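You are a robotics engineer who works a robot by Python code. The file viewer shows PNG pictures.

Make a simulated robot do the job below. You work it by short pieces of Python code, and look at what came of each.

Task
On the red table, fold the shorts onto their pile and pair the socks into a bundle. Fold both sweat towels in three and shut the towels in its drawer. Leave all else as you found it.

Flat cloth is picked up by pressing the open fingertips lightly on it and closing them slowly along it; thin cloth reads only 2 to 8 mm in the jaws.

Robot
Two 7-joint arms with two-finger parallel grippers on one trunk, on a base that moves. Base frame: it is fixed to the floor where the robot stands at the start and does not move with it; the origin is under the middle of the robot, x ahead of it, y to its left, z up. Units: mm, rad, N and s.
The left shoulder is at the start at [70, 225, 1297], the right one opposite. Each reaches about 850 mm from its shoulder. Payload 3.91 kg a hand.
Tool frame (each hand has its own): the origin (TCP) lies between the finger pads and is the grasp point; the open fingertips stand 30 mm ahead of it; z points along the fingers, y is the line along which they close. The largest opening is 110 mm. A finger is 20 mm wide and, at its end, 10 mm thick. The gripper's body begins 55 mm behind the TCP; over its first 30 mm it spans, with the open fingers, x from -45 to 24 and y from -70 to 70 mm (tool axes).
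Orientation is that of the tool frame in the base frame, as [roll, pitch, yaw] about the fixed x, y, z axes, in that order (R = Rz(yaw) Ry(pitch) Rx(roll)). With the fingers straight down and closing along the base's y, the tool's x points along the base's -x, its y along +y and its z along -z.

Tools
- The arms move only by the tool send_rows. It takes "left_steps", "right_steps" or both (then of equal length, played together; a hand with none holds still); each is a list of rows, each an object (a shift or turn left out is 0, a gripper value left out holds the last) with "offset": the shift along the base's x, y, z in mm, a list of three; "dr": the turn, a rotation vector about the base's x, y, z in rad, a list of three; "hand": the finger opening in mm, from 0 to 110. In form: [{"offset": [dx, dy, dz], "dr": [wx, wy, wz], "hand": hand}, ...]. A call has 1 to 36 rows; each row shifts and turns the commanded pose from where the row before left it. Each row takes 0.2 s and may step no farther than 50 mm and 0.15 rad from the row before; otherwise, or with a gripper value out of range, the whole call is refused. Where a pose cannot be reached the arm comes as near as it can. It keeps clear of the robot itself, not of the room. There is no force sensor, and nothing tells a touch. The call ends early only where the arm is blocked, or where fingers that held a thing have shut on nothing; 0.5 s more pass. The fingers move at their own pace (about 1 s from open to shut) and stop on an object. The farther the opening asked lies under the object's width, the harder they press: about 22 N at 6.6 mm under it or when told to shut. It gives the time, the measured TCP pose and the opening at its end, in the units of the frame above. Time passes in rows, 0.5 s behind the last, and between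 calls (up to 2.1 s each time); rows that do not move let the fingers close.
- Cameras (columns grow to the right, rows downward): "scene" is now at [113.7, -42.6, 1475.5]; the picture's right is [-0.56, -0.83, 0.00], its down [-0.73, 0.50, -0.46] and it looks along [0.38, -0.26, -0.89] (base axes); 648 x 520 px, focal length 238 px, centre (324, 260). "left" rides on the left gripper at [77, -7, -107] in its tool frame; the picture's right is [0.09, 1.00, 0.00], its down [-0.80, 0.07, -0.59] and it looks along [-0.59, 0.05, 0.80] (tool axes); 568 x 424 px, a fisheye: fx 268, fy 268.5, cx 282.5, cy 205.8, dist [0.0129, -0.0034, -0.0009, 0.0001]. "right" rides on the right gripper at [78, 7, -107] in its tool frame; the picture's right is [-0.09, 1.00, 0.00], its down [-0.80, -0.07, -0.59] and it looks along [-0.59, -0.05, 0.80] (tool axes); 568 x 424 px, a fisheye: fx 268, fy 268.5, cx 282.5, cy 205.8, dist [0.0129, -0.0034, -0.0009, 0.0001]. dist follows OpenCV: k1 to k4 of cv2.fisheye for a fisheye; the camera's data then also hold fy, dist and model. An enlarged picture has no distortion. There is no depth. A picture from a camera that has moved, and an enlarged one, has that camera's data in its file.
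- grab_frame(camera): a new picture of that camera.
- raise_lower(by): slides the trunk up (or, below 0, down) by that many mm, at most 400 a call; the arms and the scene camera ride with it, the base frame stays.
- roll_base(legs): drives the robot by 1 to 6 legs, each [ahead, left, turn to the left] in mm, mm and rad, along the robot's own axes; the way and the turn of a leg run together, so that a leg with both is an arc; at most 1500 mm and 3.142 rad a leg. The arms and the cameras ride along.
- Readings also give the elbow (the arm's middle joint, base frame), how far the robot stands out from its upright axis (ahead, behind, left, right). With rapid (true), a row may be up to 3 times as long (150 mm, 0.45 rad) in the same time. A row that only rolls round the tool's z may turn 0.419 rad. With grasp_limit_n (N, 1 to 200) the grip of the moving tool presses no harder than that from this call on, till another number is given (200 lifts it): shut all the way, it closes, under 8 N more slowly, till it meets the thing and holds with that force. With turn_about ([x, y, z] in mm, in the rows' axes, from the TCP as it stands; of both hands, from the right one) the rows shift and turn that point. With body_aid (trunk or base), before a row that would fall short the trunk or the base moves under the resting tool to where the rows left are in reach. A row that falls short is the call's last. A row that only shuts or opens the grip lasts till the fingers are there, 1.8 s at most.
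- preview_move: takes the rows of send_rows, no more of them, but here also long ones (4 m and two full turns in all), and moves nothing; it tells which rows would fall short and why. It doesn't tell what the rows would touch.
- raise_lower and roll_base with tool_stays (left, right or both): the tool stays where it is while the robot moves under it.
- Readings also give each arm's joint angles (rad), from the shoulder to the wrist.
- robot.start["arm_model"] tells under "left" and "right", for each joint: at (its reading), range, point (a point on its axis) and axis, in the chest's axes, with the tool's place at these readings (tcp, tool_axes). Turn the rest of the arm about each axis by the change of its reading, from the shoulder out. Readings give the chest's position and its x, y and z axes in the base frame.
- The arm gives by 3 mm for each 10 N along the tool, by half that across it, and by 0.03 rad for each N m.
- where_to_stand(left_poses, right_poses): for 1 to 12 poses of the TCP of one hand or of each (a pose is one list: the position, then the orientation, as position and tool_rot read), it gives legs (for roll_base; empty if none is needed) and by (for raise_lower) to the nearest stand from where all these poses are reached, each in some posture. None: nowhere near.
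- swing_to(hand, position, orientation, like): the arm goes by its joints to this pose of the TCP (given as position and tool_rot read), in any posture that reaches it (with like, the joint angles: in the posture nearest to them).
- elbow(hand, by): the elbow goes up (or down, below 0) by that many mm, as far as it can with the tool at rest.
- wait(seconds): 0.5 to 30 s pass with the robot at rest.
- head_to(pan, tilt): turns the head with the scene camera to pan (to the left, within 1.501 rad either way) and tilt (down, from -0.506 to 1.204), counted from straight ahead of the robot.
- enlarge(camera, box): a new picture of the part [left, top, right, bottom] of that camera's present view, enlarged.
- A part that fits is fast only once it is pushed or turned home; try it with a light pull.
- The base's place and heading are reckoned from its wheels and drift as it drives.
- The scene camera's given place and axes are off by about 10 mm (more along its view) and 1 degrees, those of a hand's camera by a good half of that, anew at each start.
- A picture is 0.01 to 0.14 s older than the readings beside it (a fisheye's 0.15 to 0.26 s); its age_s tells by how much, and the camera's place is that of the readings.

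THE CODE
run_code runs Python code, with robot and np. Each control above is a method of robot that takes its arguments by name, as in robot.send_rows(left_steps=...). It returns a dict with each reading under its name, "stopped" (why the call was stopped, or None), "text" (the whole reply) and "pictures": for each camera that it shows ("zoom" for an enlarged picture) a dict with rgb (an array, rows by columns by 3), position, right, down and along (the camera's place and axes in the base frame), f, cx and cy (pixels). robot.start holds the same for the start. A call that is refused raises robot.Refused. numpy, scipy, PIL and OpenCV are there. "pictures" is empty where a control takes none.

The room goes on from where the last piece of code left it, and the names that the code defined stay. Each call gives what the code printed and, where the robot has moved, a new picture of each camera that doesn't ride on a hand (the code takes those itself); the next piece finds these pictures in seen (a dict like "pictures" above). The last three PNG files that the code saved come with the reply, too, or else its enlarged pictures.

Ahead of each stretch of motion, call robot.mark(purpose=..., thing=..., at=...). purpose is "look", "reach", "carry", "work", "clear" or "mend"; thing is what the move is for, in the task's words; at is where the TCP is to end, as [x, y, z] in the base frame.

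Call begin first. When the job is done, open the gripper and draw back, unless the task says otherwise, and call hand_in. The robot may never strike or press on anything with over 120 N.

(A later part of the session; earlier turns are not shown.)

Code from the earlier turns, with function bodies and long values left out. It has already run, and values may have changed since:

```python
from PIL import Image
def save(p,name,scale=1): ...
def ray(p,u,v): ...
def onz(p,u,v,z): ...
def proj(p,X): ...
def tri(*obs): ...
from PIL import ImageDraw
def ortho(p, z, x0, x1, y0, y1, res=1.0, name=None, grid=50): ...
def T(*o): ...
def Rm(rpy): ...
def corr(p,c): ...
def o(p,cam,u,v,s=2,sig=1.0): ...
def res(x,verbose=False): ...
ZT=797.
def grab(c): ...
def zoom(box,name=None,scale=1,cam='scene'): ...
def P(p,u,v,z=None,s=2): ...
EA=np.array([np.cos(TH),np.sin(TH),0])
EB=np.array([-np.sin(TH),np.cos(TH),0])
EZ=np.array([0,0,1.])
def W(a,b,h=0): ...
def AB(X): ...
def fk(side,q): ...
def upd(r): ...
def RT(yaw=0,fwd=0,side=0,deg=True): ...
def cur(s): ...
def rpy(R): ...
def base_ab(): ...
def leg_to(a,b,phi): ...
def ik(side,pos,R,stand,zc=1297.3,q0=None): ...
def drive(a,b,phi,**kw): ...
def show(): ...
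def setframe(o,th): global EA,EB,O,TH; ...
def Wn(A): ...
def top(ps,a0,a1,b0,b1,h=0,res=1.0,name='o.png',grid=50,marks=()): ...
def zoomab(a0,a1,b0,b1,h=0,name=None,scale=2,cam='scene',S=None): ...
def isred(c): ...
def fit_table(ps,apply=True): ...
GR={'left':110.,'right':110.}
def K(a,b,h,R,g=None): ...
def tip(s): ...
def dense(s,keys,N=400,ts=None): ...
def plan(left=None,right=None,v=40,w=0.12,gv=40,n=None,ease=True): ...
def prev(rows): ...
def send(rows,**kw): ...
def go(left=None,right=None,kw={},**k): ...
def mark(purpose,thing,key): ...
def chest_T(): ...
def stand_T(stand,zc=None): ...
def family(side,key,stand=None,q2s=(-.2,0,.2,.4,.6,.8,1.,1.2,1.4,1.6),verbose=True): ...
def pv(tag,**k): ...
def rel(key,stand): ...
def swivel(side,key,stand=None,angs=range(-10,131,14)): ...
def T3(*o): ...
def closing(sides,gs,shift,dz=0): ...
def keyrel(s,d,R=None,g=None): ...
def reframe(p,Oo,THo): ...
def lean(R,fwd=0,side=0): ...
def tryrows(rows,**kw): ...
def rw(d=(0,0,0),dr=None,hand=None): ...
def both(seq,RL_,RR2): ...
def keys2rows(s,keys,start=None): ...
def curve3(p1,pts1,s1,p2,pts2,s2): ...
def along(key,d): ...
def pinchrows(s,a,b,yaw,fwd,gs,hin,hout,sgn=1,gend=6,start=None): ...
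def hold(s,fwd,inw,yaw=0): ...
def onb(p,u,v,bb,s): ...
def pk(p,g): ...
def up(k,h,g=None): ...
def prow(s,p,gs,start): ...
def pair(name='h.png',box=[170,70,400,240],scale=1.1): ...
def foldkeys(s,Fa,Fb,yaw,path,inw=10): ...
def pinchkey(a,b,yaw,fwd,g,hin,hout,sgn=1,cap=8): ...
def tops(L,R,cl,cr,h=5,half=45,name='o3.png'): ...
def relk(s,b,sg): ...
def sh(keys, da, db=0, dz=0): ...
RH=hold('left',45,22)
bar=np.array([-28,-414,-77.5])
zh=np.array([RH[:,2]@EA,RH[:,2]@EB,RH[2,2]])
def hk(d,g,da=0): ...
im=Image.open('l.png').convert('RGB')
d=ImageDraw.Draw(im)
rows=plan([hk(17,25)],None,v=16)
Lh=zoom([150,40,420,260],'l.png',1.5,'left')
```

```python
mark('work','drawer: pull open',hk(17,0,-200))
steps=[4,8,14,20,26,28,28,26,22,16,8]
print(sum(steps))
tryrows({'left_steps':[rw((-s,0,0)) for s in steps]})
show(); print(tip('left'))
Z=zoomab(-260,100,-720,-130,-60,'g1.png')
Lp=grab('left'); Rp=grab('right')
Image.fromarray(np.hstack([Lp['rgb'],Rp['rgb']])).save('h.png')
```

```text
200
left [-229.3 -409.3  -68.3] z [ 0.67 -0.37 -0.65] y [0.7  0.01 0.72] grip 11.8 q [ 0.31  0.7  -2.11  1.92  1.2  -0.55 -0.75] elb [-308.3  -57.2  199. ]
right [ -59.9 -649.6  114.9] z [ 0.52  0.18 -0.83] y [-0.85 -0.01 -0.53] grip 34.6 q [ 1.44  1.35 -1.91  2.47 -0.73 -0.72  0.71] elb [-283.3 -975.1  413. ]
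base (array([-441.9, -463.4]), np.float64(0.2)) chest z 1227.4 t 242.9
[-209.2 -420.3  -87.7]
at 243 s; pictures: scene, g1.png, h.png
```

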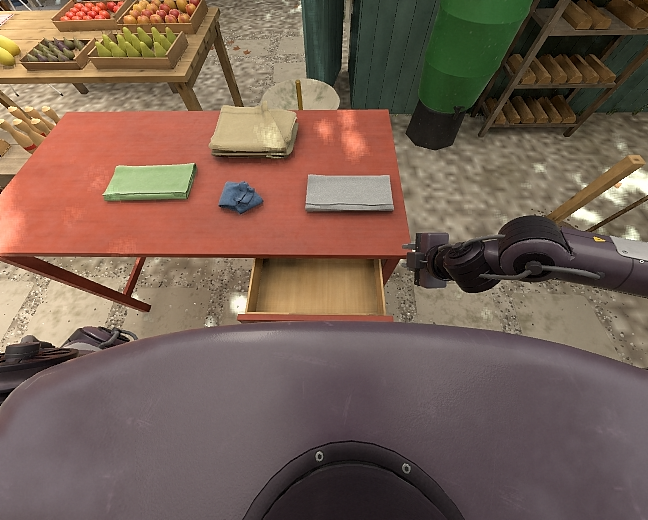

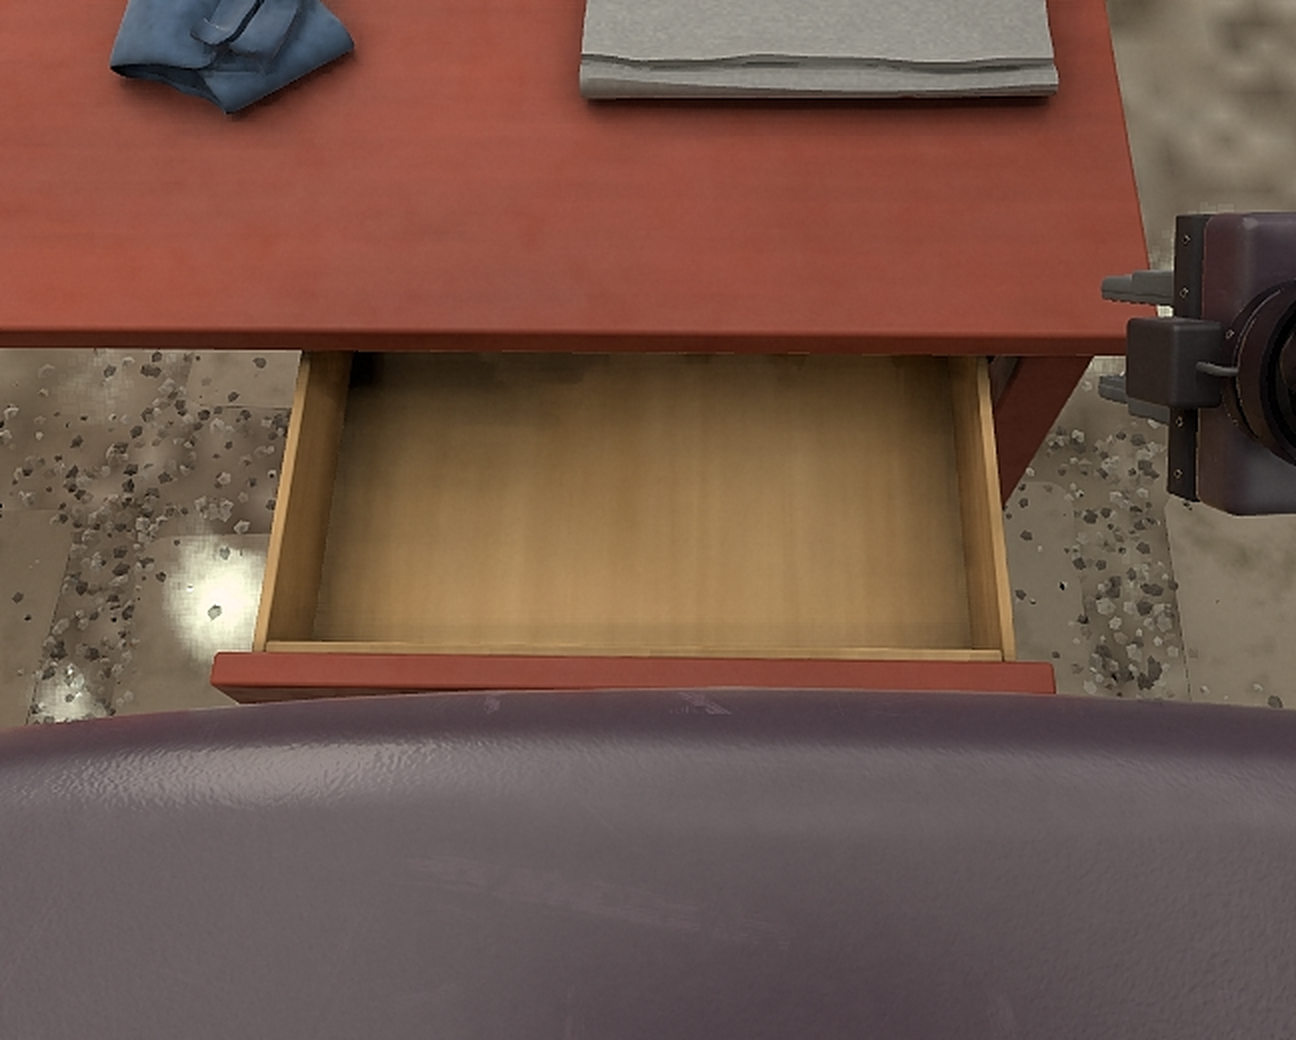

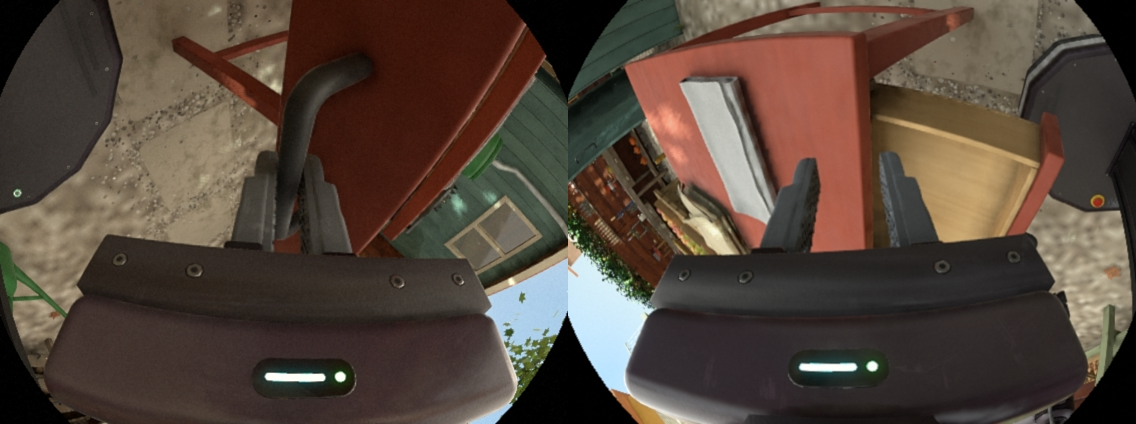

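```python
S1=zoom([240,245,300,293],'s1.png',1.5,'scene')
S2=zoom([345,245,405,293],'s2.png',1.5,'scene')
Rh=zoom([280,60,520,260],'r.png',2,'right')
```

```text
at 243 s; pictures: s1.png, s2.png, r.png
```

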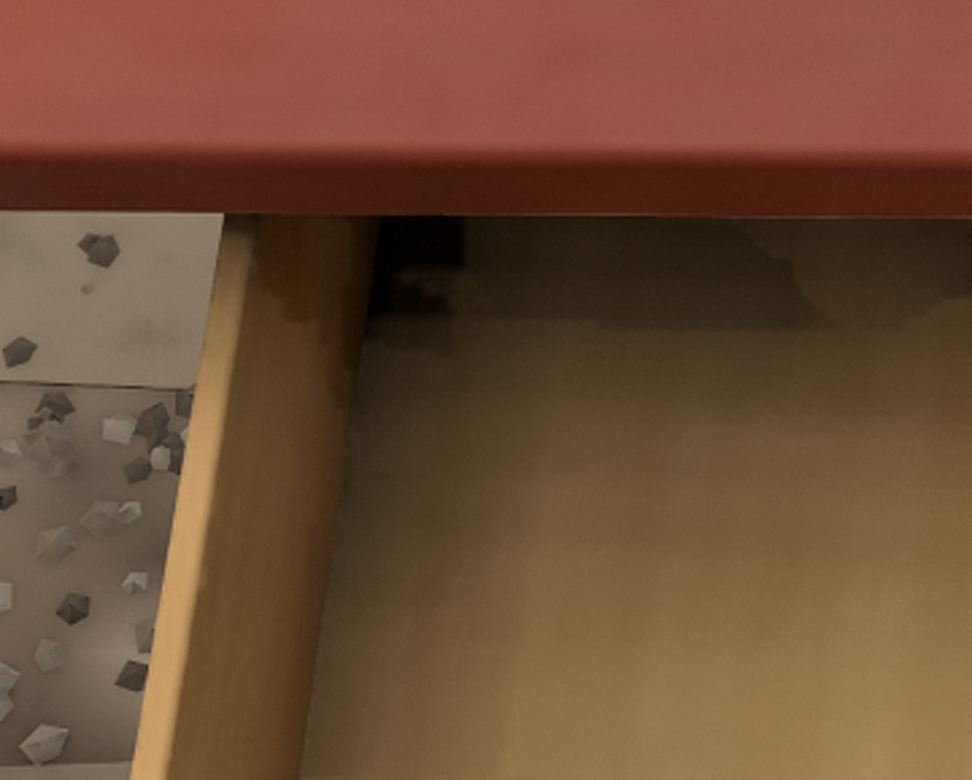

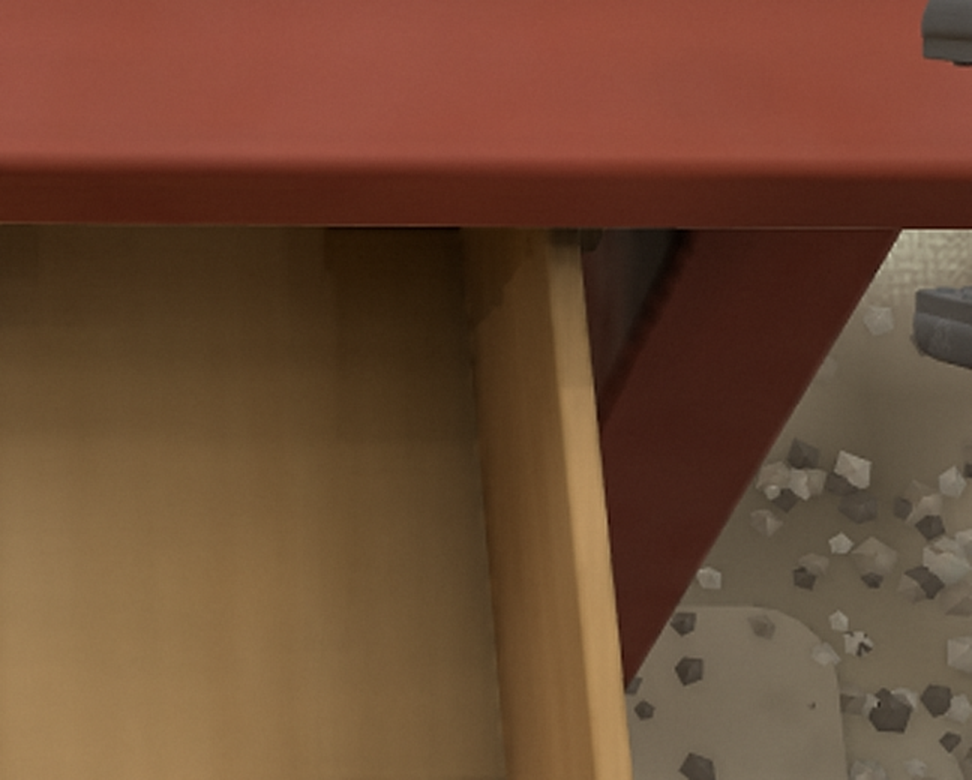

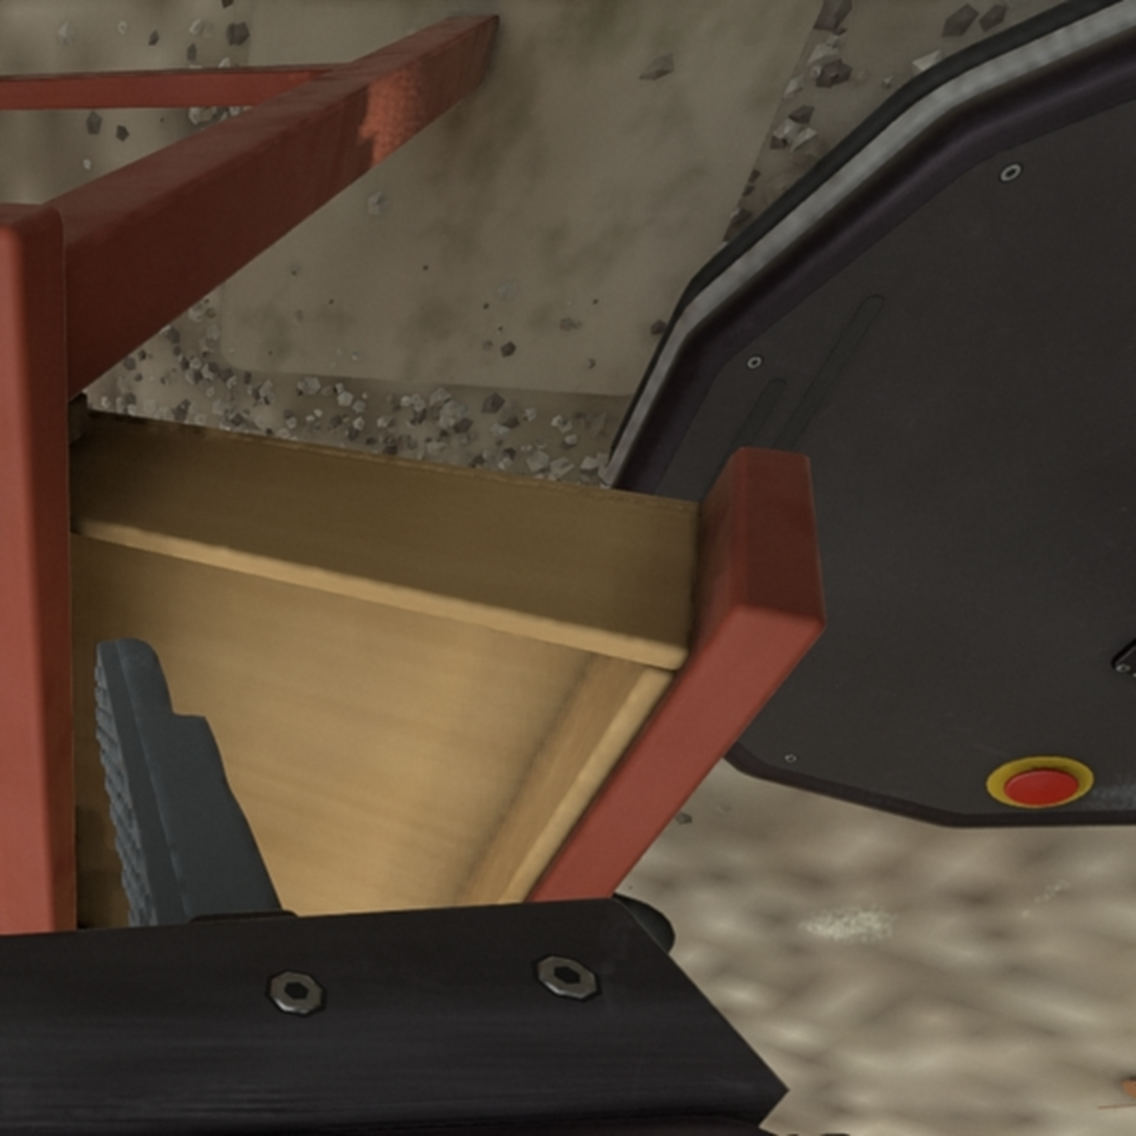

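```python
mark('work','drawer: pull open',hk(17,0,-260))
tryrows({'left_steps':[rw((-3.5,0,0)),rw((-3.5,0,0))]})
show(); print(tip('left'))
```

```text
left [-236.7 -409.2  -68.3] z [ 0.67 -0.37 -0.65] y [0.7  0.01 0.72] grip 11.8 q [ 0.25  0.71 -2.06  1.93  1.19 -0.52 -0.79] elb [-323.   -54.3  197. ]
right [ -60.3 -649.5  115.3] z [ 0.52  0.18 -0.83] y [-0.85 -0.01 -0.53] grip 34.6 q [ 1.44  1.35 -1.91  2.47 -0.73 -0.72  0.71] elb [-283.3 -975.1  413. ]
base (array([-441.9, -463.4]), np.float64(0.2)) chest z 1227.4 t 243.5
[-216.7 -420.3  -87.7]
at 244 s; pictures: scene
```

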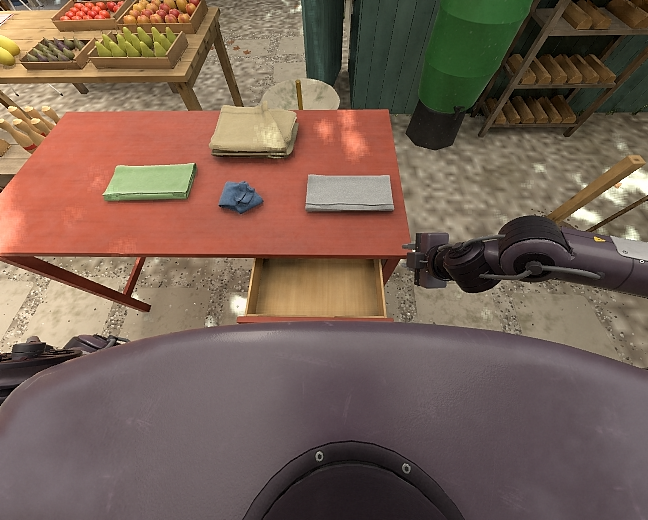

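```python
for i in range(4):
    a0=tip('left')[0]
    send({'left_steps':[rw((-12,0,0))]})
    a1=tip('left')[0]
    print(i,a0,a1,a0-a1)
    if a0-a1<9: 
        print('end stop?'); break
show(); print(tip('left'))
Z=zoomab(-260,100,-720,-130,-60,'g1.png')
Rh=zoom([280,60,540,280],'r.png',2,'right')
```

```text
0 -216.7 -228.9 12.200000000000017
1 -228.9 -240.7 11.799999999999983
2 -240.7 -253.1 12.400000000000006
3 -253.1 -264.7 11.599999999999994
left [-284.8 -409.4  -68.3] z [ 0.67 -0.37 -0.65] y [0.7  0.01 0.72] grip 11.8 q [ 0.07  0.7  -2.    1.9   1.25 -0.41 -0.88] elb [-365.3  -57.1  191. ]
right [ -60.7 -649.5  115.5] z [ 0.53  0.18 -0.83] y [-0.84 -0.01 -0.54] grip 34.6 q [ 1.44  1.35 -1.91  2.47 -0.72 -0.72  0.71] elb [-283.3 -975.1  414. ]
base (array([-441.9, -463.4]), np.float64(0.2)) chest z 1228.0 t 245.9
[-264.7 -420.4  -87.7]
at 246 s; pictures: scene, g1.png, r.png
```

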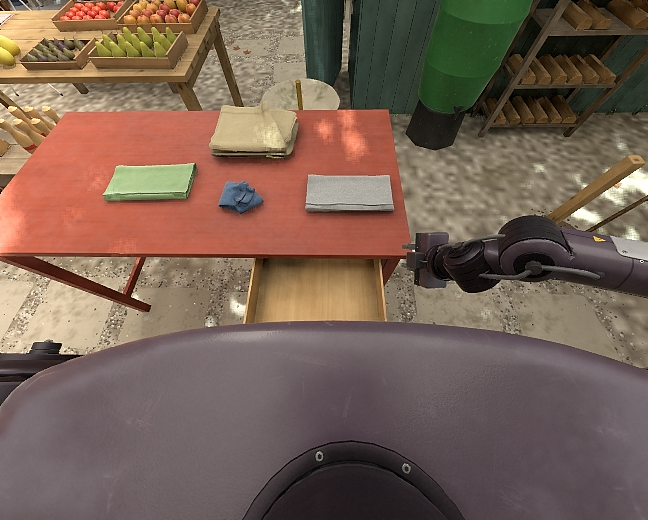

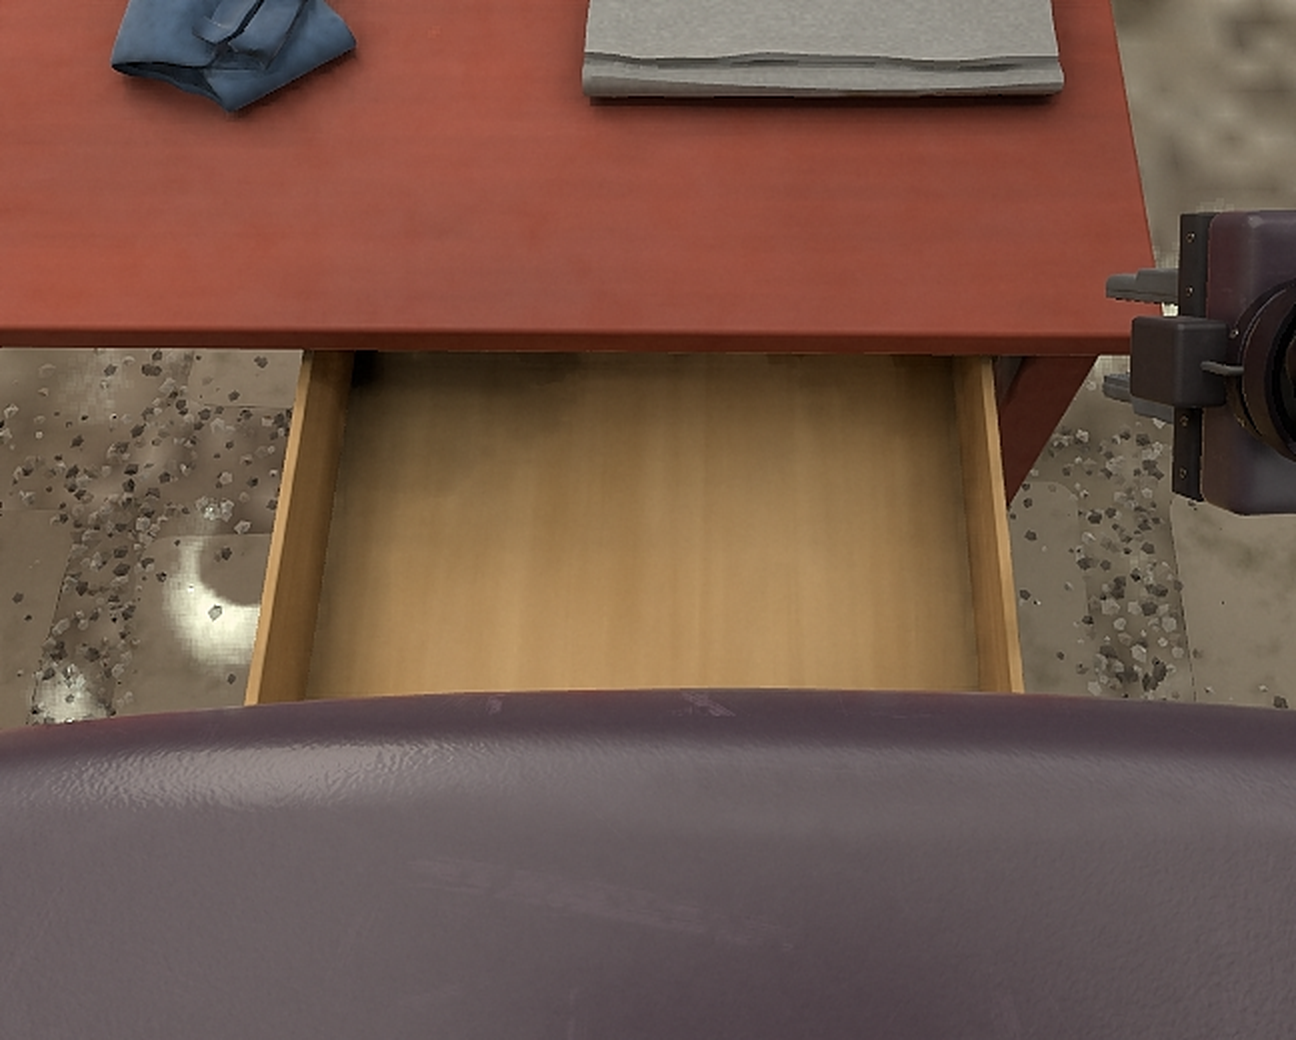

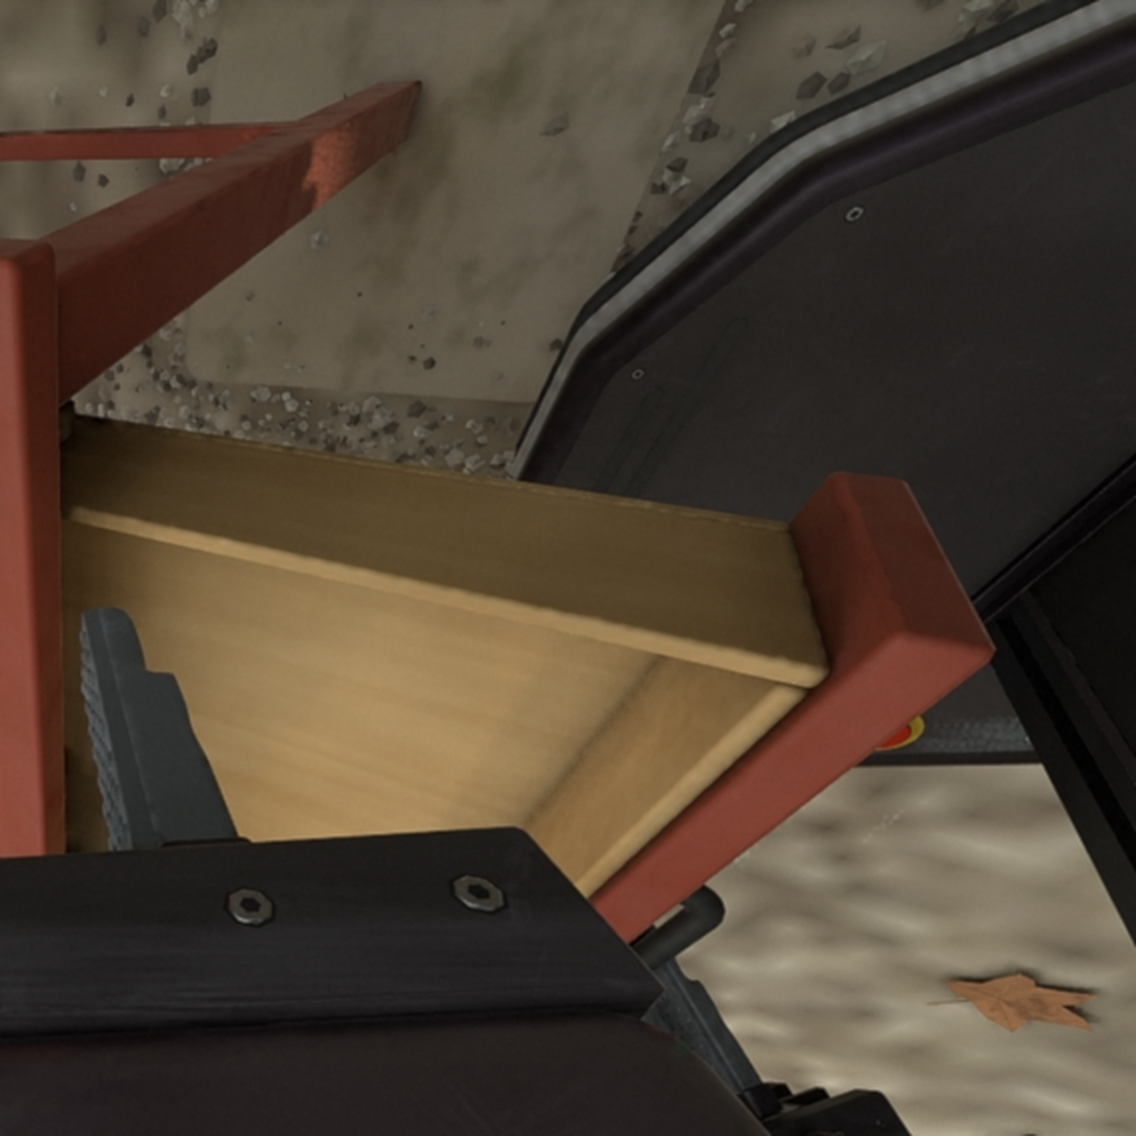

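```python
def ray(p,u,v,s):
    X0=P(p,u,v,ZT,s); X1=P(p,u,v,ZT-100,s)
    return AB(X0),(AB(X1)-AB(X0))/100
def at(p,u,v,s,**k):
    o,d=ray(p,u,v,s); (nm,val),=k.items(); i='abh'.index(nm)
    return np.round(o+d*(val-o[i])/d[i],1)
print('front panel top outer corner', at(Rh,992,652,2,b=-628), at(Rh,900,632,2,b=-628), at(Rh,905,481,2,b=-628))
for h in (-36,-40,-44,-48):
    print(h,'right wall top mid: Rcam',at(Rh,440,592,2,h=h),'scene',at(Z,1003,530,2,h=h),' left wall',at(Z,280,530,2,h=h))
print('inner front top',at(Rh,690,790,2,h=-42),at(Rh,675,785,2,h=-42))
for b in (-590,-594,-598):
    print(b,'floor right',at(Z,965,530,2,b=b), 'floor left',at(Z,325,530,2,b=-828-b))
for a in (-212,-215,-218):
    print(a,'floor front',at(Rh,590,735,2,a=a))
print('box bottom',at(Rh,500,476,2,b=-602))
```

```text
Traceback (most recent call last):
  File "code114", line 5, in at
    o,d=ray(p,u,v,s); (nm,val),=k.items(); i='abh'.index(nm)
        ~~~^^^^^^^^^
  File "code114", line 2, in ray
    X0=P(p,u,v,ZT,s); X1=P(p,u,v,ZT-100,s)
  File "code10", line 8, in P
    def P(p,u,v,z=None,s=2): return onz(p,u/s,v/s,ZT if z is None else z).round(1)
                                    ~~~^^^^^^^^^^^^^^^^^^^^^^^^^^^^^^^^^^
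  File "code5", line 16, in onz
    o,d=ray(p,u,v); return o+d*(z-o[2])/d[2]
        ~~~^^^^^^^
TypeError: ray() missing 1 required positional argument: 's'
at 246 s; pictures: none, as the robot has not moved
```

```python
Lp=grab('left')
print([k for k in Lp if k!='rgb'],[k for k in Z if k!='rgb'])
def ray(p,u,v):
    o=np.array(p['position'],float)
    x=(u-p['cx'])/p['f']; y=(v-p['cy'])/p.get('fy',p['f'])
    if p.get('dist') is not None and 'fish' in str(p.get('model','')):
        k=p['dist']; td=np.hypot(x,y); t=td
        for _ in range(20):
            t=td/(1+k[0]*t**2+k[1]*t**4+k[2]*t**6+k[3]*t**8)
        s=np.sin(t)/max(td,1e-9); c=np.array([x*s,y*s,np.cos(t)])
    else: c=np.array([x,y,1.0])
    d=c[0]*np.array(p['right'])+c[1]*np.array(p['down'])+c[2]*np.array(p['along'])
    return o,d/np.linalg.norm(d)
for p in (Lp,Z,Rh):
    o,d=ray(p,100,120); print(np.ravel(proj(p,o+300*d)))
def at(p,u,v,s,**k):
    o,d=ray(p,u/s,v/s); o2=np.array([(o-W(0,0,0))@e for e in (EA,EB,EZ)]); d2=np.array([d@e for e in (EA,EB,EZ)])
    (nm,val),=k.items(); i='abh'.index(nm)
    return np.round(o2+d2*(val-o2[i])/d2[i],1)
print('front panel top outer corner', at(Rh,992,652,2,b=-628), at(Rh,900,632,2,b=-628), at(Rh,905,481,2,b=-628))
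for h in (-36,-40,-44,-48):
    print(h,'right wall top mid: Rcam',at(Rh,440,592,2,h=h),'scene',at(Z,1003,530,2,h=h),' left wall',at(Z,280,530,2,h=h))
print('inner front top',at(Rh,690,790,2,h=-42),at(Rh,675,785,2,h=-42))
for b in (-590,-594,-598):
    print(b,'floor right',at(Z,965,530,2,b=b), 'floor left',at(Z,325,530,2,b=-828-b))
for a in (-212,-215,-218):
    print(a,'floor front',at(Rh,590,735,2,a=a))
print('box bottom',at(Rh,500,476,2,b=-602))
```

```text
['position', 'right', 'down', 'along', 'f', 'cx', 'cy', 'fy', 'dist', 'model', 'age_s'] ['position', 'right', 'down', 'along', 'f', 'cx', 'cy', 'age_s']
[100. 120.]
[100. 120.]
[100. 120.]
front panel top outer corner [-234.9 -628.   -27.6] [-220.  -628.   -28.5] [-235.8 -628.  -119.5]
-36 right wall top mid: Rcam [-127.9 -608.1  -36. ] scene [ -96.4 -609.3  -36. ]  left wall [-100.7 -221.7  -36. ]
-40 right wall top mid: Rcam [-128.2 -605.7  -40. ] scene [ -95.  -610.3  -40. ]  left wall [ -99.3 -220.3  -40. ]
-44 right wall top mid: Rcam [-128.4 -603.4  -44. ] scene [ -93.6 -611.2  -44. ]  left wall [ -98.  -218.9  -44. ]
-48 right wall top mid: Rcam [-128.7 -601.   -48. ] scene [ -92.2 -612.1  -48. ]  left wall [ -96.6 -217.5  -48. ]
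inner front top [-219.8 -554.7  -42. ] [-215.7 -555.   -42. ]
-590 floor right [ -95.2 -590.   -40.1] floor left [ -91.7 -238.   -61.5]
-594 floor right [ -88.3 -594.   -59.7] floor left [ -87.4 -234.   -74.2]
-598 floor right [ -81.5 -598.   -79.4] floor left [ -83.  -230.   -86.8]
-212 floor front [-212.  -508.2 -117.1]
-215 floor front [-215.  -501.2 -126.3]
-218 floor front [-218.  -494.2 -135.6]
box bottom [-137.  -602.  -142.3]
at 246 s; pictures: none, as the robot has not moved
```

```python
Zg=zoomab(100,360,-720,-330,10,None)
top([Zg],100,360,-720,-330,h=14,res=0.5,name='o.png')
def jkey(s,af,b,g,th,hin,inw=5):
    # far finger's inner corner at (af, hin); hand leans forward by th
    t=np.radians(th); lift=10*np.sin(np.radians(inw))
    return K(af-g/2*np.cos(t),b,hin+lift-g/2*np.sin(t),hold(s,th,inw),g)
bL,bR=-423.5,-613.5
t0=tip('left')
out=[K(t0[0]-zh[0]*36,t0[1]-zh[1]*36,t0[2]-zh[2]*36,RH,26),K(-268,-400,10,hold('left',36,20),30),K(-170,-405,70,hold('left',28,15),40),K(60,-418,75,hold('left',14,8),56),up(jkey('left',213,bL,62,8,11.5),34)]
c=cur('right')
RK=[K(-45,-644,90,hold('right',32,10),36),K(-45,-644,90,hold('right',31,10),38),K(-30,-640,88,hold('right',28,10),42),K(80,-622,72,hold('right',14,7),56),up(jkey('right',213,bR,62,8,11.5),34)]
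pv('to towel',left=out,right=RK,v=44)
pv('to towel+',left=out+[jkey('left',213,bL,62,8,11.5),jkey('left',213,bL,22,16,11.5)],right=RK+[jkey('right',213,bR,62,8,11.5),jkey('right',213,bR,22,16,11.5)],v=44)
```

```text
to towel 15 | left hand would fall short: row 4, 5 (row 4: the arm would meet the robot's body; short by 35.0 mm and 0.052 rad; another posture of the arm reaches the last pose; with body_aid the robot looks for a place from which the rows are in reach)
to towel+ 17 | left hand would fall short: row 4, 5 (row 4: the arm would meet the robot's body; short by 35.0 mm and 0.052 rad; another posture of the arm reaches the last pose; with body_aid the robot looks for a place from which the rows are in reach)
at 246 s; pictures: scene, o.png
```

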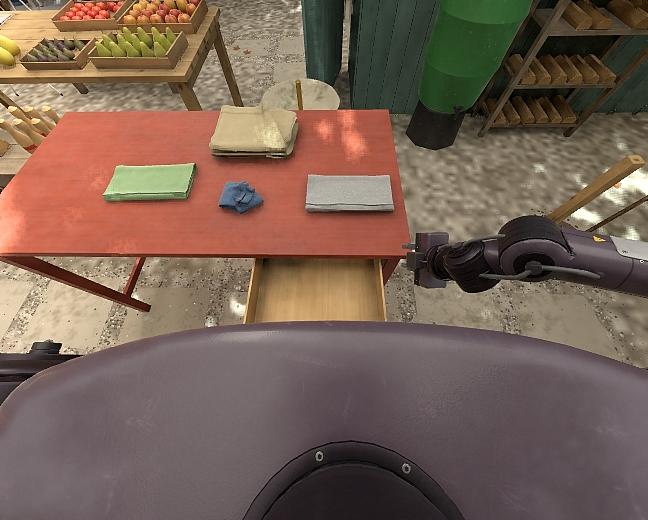

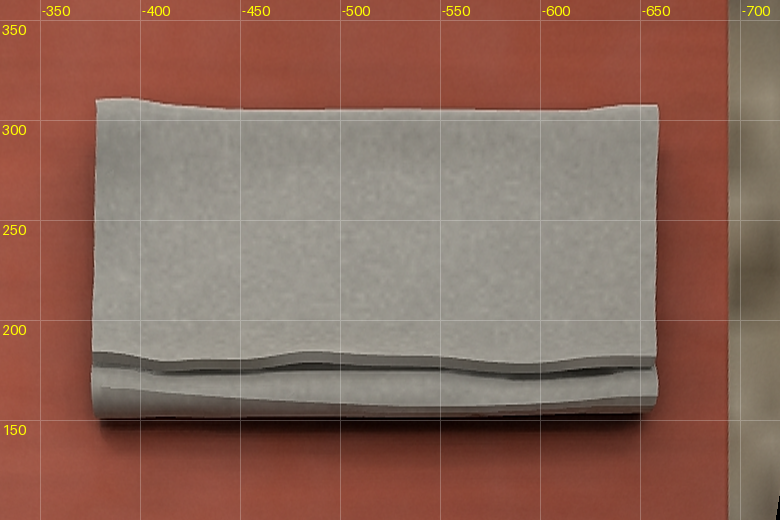

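```python
k0=K(t0[0]-zh[0]*34,t0[1]-zh[1]*34,t0[2]-zh[2]*34,RH,26)
for (p1,i1,b1,p2,i2,b2) in [(28,24,-385,16,20,-380),(22,26,-375,12,22,-365),(30,30,-370,18,26,-350)]:
    out=[k0,K(-276,b1,-12,hold('left',p1,i1),28),K(-200,b2,30,hold('left',p2,i2),36),K(40,-410,70,hold('left',9,10),56),up(jkey('left',215,bL,62,8,11.5),34)]
    RK=[c+(35,) if False else K(-45,-644,90,hold('right',32,10),35),K(-42,-644,90,hold('right',31,10),38),K(-20,-640,88,hold('right',27,10),42),K(85,-622,72,hold('right',14,7),56),up(jkey('right',215,bR,62,8,11.5),34)]
    pv('to towel',left=out+[jkey('left',215,bL,62,8,11.5),jkey('left',215,bL,22,16,11.5)],right=RK+[jkey('right',215,bR,62,8,11.5),jkey('right',215,bR,22,16,11.5)],v=40)
```

```text
to towel 19 | left hand would fall short: row 5, 6, 7, 8 (row 5: joint 4 at its end (1 is at the shoulder); short by 14.0 mm and 0.035 rad; another posture of the arm reaches the last pose; with body_aid the robot looks for a place from which the rows are in reach)
to towel 20 | left hand would fall short: row 6, 7, 8 (row 6: joint 4 at its end (1 is at the shoulder); short by 30.0 mm and 0.052 rad; another posture of the arm reaches the last pose; with body_aid the robot looks for a place from which the rows are in reach)
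to towel 20 | left hand would fall short: row 6, 7, 8 (row 6: joint 3, 4 at its end (1 is at the shoulder); short by 37.0 mm and 0.07 rad; another posture of the arm reaches the last pose; with body_aid the robot looks for a place from which the rows are in reach)
at 246 s; pictures: scene
```

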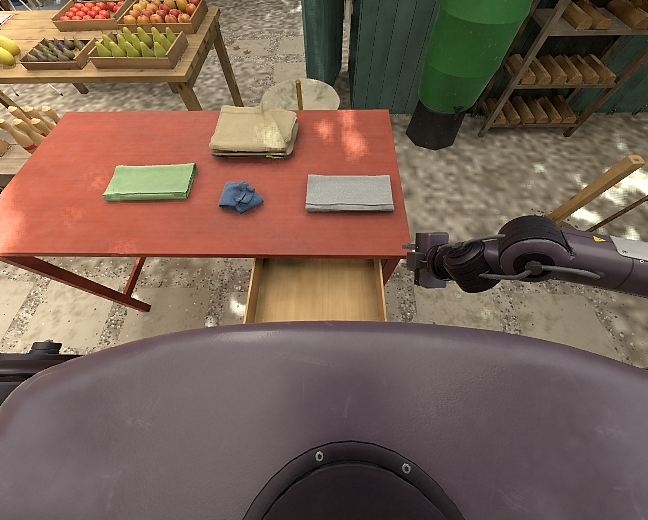

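```python
for (p1,i1,b1,p2,i2,b2) in [(26,17,-410,14,12,-420),(22,15,-412,10,10,-424)]:
    out=[k0,K(-274,b1,-16,hold('left',p1,i1),28),K(-215,b2,2,hold('left',p2,i2),32),K(-30,-423,52,hold('left',9,7),48),up(jkey('left',215,bL,62,8,11.5),36)]
    RK=[K(-45,-644,90,hold('right',32,10),35),K(-42,-644,90,hold('right',31,10),38),K(-30,-642,89,hold('right',28,10),40),K(50,-628,76,hold('right',18,8),52),up(jkey('right',215,bR,62,8,11.5),36)]
    pv('to towel',left=out+[jkey('left',215,bL,62,8,11.5),jkey('left',215,bL,22,16,11.5)],right=RK+[jkey('right',215,bR,62,8,11.5),jkey('right',215,bR,22,16,11.5)],v=40)
```

```text
to towel 20 | left hand would fall short: row 7, 8, 9, 10, 11 (row 7: the arm would meet the robot's body; short by 26.0 mm and 0.035 rad; another posture of the arm reaches the last pose; with body_aid the robot looks for a place from which the rows are in reach)
to towel 20 | left hand would fall short: row 7, 8, 9, 10, 11 (row 7: the arm would meet the robot's body; short by 26.0 mm and 0.07 rad; another posture of the arm reaches the last pose; with body_aid the robot looks for a place from which the rows are in reach)
at 246 s; pictures: scene
```

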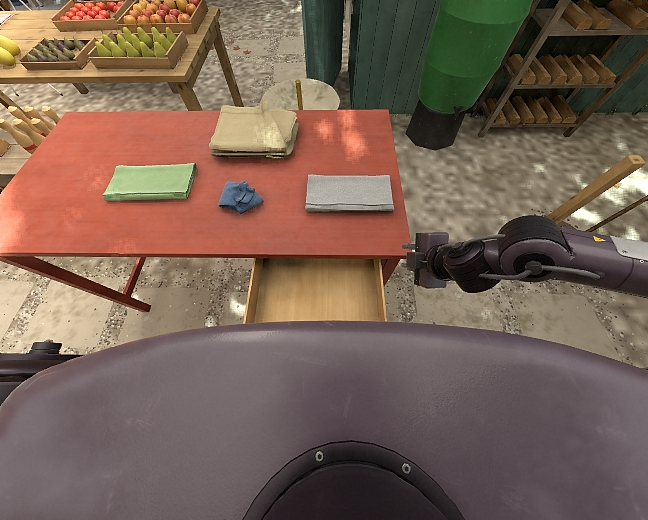

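```python
import itertools
def okk(left=None,right=None,v=44):
    rows=plan(left,right,v=v)
    try: t=robot.preview_move(**rows)['text']
    except robot.Refused as e: t=str(e)
    return t
res=[]
for (p2,i2,b2,h2),(a3,p3,i3,b3,h3) in itertools.product([(26,18,-405,-8),(20,12,-400,-10),(30,10,-400,-8),(24,5,-385,-8),(24,25,-425,-8)],[(-90,24,14,-415,0),(-90,30,8,-410,5),(-90,16,16,-425,0)]):
    out=[k0,K(-272,-408,-16,hold('left',28,18),28),K(-220,b2,h2,hold('left',p2,i2),32),K(a3,b3,h3+20,hold('left',p3,i3),40),K(40,-423,60,hold('left',16,8),54),up(jkey('left',215,bL,62,8,11.5),36)]
    t=okk(out)
    print((p2,i2,b2,h2),(a3,p3,i3,b3,h3),t[:120])
```

```text
(26, 18, -405, -8) (-90, 24, 14, -415, 0) left hand would fall short: row 16 (row 16: the arm would meet the robot's body; short by 16.0 mm and 0.017 rad; another
(26, 18, -405, -8) (-90, 30, 8, -410, 5) left hand would fall short: row 16 (row 16: the arm would meet the robot's body; short by 16.0 mm and 0.017 rad; another
(26, 18, -405, -8) (-90, 16, 16, -425, 0) every row is in reach
(20, 12, -400, -10) (-90, 24, 14, -415, 0) left hand would fall short: row 16 (row 16: the arm would meet the robot's body; short by 17.0 mm and 0.017 rad; another
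(20, 12, -400, -10) (-90, 30, 8, -410, 5) left hand would fall short: row 16 (row 16: the arm would meet the robot's body; short by 17.0 mm and 0.017 rad; another
(20, 12, -400, -10) (-90, 16, 16, -425, 0) left hand would fall short: row 16 (row 16: the arm would meet the robot's body; short by 19.0 mm and 0.017 rad; another
(30, 10, -400, -8) (-90, 24, 14, -415, 0) left hand would fall short: row 16 (row 16: the arm would meet the robot's body; short by 19.0 mm and 0.017 rad; another
(30, 10, -400, -8) (-90, 30, 8, -410, 5) left hand would fall short: row 16 (row 16: the arm would meet the robot's body; short by 17.0 mm and 0.017 rad; another
(30, 10, -400, -8) (-90, 16, 16, -425, 0) left hand would fall short: row 16 (row 16: the arm would meet the robot's body; short by 18.0 mm and 0.017 rad; another
(24, 5, -385, -8) (-90, 24, 14, -415, 0) left hand would fall short: row 6, 16, 17 (row 6: the arm would meet the robot's body; short by 14.0 mm and 0.052 rad; a
(24, 5, -385, -8) (-90, 30, 8, -410, 5) left hand would fall short: row 6, 15, 16 (row 6: the arm would meet the robot's body; short by 21.0 mm and 0.052 rad; a
(24, 5, -385, -8) (-90, 16, 16, -425, 0) left hand would fall short: row 6, 16, 17 (row 6: the arm would meet the robot's body; short by 14.0 mm and 0.052 rad; a
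(24, 25, -425, -8) (-90, 24, 14, -415, 0) every row is in reach
(24, 25, -425, -8) (-90, 30, 8, -410, 5) left hand would fall short: row 16 (row 16: the arm would meet the robot's body; short by 17.0 mm and 0.017 rad; another
(24, 25, -425, -8) (-90, 16, 16, -425, 0) every row is in reach
at 246 s; pictures: scene
```

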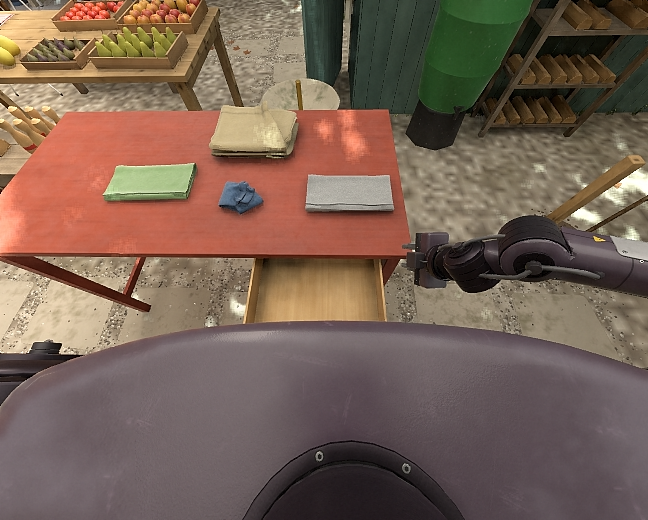

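```python
INW=10
def chain(s,b,bd,af=215):
    return [jkey(s,af,b,62,8,11.5,INW),jkey(s,af,b,22,16,11.5,INW),K(200,b,80,hold(s,18,INW)),K(150,(3*b+bd)/4,150,hold(s,20,INW)),K(-30,bd,150,hold(s,22,INW)),K(-55,bd,10,hold(s,22,INW)),K(-135,bd,-88,hold(s,12,INW)),K(-140,bd,20,hold(s,12,INW))]
out=[k0,K(-272,-410,-16,hold('left',28,21),28),K(-220,-425,-6,hold('left',24,24),32),K(-90,-425,24,hold('left',16,18),40),K(40,-423,56,hold('left',13,15),54),up(jkey('left',215,bL,62,8,11.5,INW),36)]
RK=[K(-45,-644,90,hold('right',32,10),35),K(-44,-644,90,hold('right',31,10),36),K(-40,-643,90,hold('right',30,10),38),K(0,-636,84,hold('right',24,10),44),K(80,-624,70,hold('right',16,10),54),up(jkey('right',215,bR,62,8,11.5,INW),36)]
print(okk(out,RK,v=40))
print(okk(out+chain('left',bL,-320.5),RK+chain('right',bR,-510.5),v=62))
```

```text
every row is in reach
every row is in reach
at 246 s; pictures: scene
```

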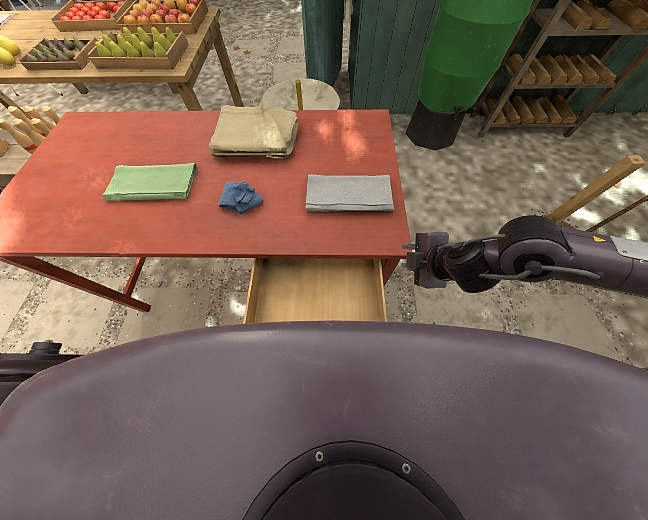

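```python
out[1]=K(-274,-410,-12,hold('left',28,21),28); out[2]=K(-220,-425,-1,hold('left',24,24),32); out[3]=K(-90,-425,27,hold('left',16,18),40)
print(okk(out,RK,v=38))
mark('clear','drawer handle: let go',k0)
send({'left_steps':[rw((6,0,0),hand=26),rw(),rw()]})
print(tip('left'),GR)
mark('reach','grey sweat towel (folded): near edge',out[-1])
tryrows(plan(out,RK,v=38))
show(); print(tip('left'),tip('right'))
L=zoom([120,40,450,300],None,1,'left'); R=zoom([120,40,450,300],None,1,'right')
tops(L,R,(185,-415),(185,-622),h=14,half=60,name='o3.png')
Image.fromarray(np.hstack([L['rgb'],R['rgb']])).save('h.png')
```

```text
every row is in reach
[-265.6 -421.3  -88.4] {'left': 26.0, 'right': 34.0}
left [ 180.2 -417.6   74.3] z [ 0.14 -0.17 -0.98] y [0.99 0.   0.14] grip 54.7 q [ 1.3   0.21 -1.37  0.91 -1.29 -0.25  0.59] elb [ -84.8 -193.9  353. ]
right [ 180.9 -619.3   74.3] z [ 0.14  0.18 -0.97] y [-0.99 -0.   -0.14] grip 52.4 q [ 1.52  0.5  -1.82  1.16 -1.08  0.11  0.68] elb [ -95.7 -812.9  410. ]
base (array([-441.9, -463.5]), np.float64(0.2)) chest z 1227.1 t 252.1
[ 184.3 -422.7   45. ] [ 185.  -614.    45.1]
at 252 s; pictures: scene, o2.png, o3.png, h.png
```

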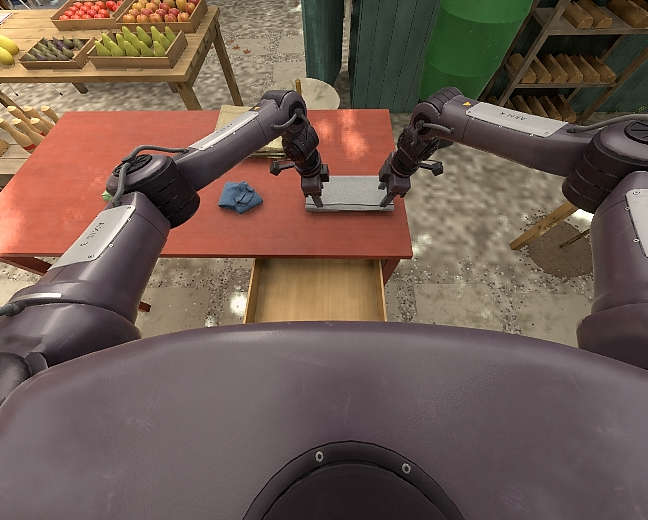

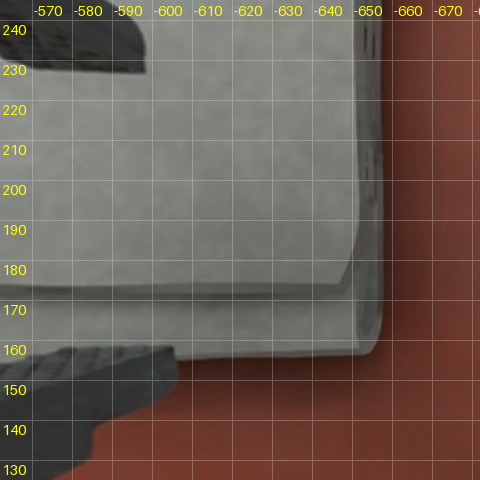

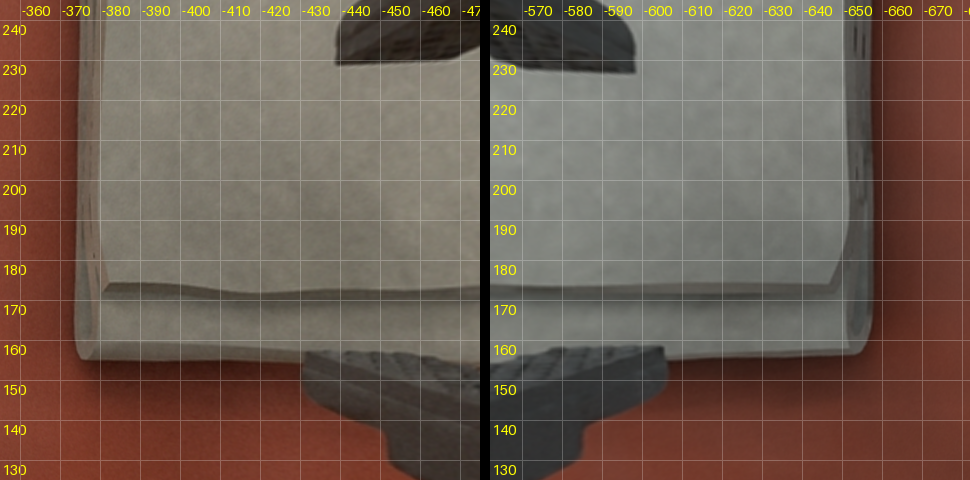

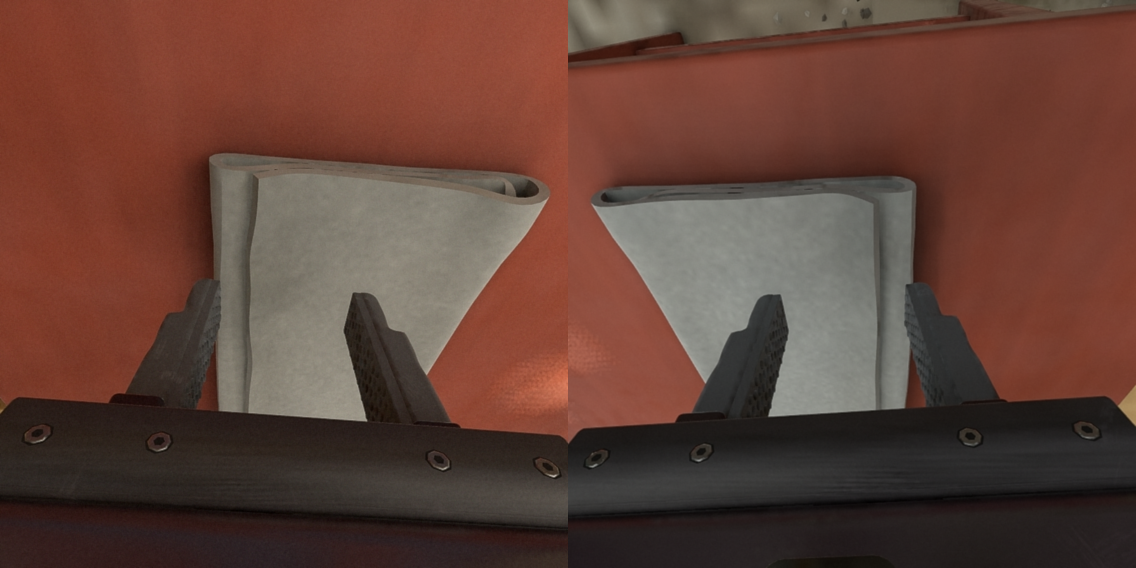

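```python
bL,bR=-421,-611; af=212
kL=jkey('left',af,bL,62,8,11.5,INW); kR=jkey('right',af,bR,62,8,11.5,INW)
rows=plan([up(kL,18,62),kL],[up(kR,18,62),kR],n=5)
for s in rows: rows[s][0]['hand']=62.0
for s in rows:
    for r in rows[s][1:]: r.pop('hand',None)
mark('reach','grey sweat towel (folded): near edge',kL)
tryrows(rows)
show(); print(tip('left'),tip('right'), AB(kL[0]),AB(kR[0]))
pair('h.png',[120,40,450,300],1.0)
```

```text
left [ 177.1 -416.1   39.5] z [ 0.14 -0.17 -0.98] y [0.99 0.   0.14] grip 61.9 q [ 1.24  0.19 -1.39  0.87 -1.22 -0.25  0.55] elb [ -88.5 -197.2  338. ]
right [ 177.  -616.5   39.6] z [ 0.14  0.17 -0.98] y [-0.99 -0.   -0.14] grip 62.3 q [ 1.45  0.47 -1.83  1.12 -1.02  0.08  0.67] elb [ -94.2 -805.   392. ]
base (array([-441.9, -463.5]), np.float64(0.2)) chest z 1227.3 t 253.4
[ 181.3 -421.2   10.2] [ 181.2 -611.4   10.3] [ 177.2 -415.8   38.2] [ 177.2 -616.2   38.2]
at 253 s; pictures: scene, h.png
```

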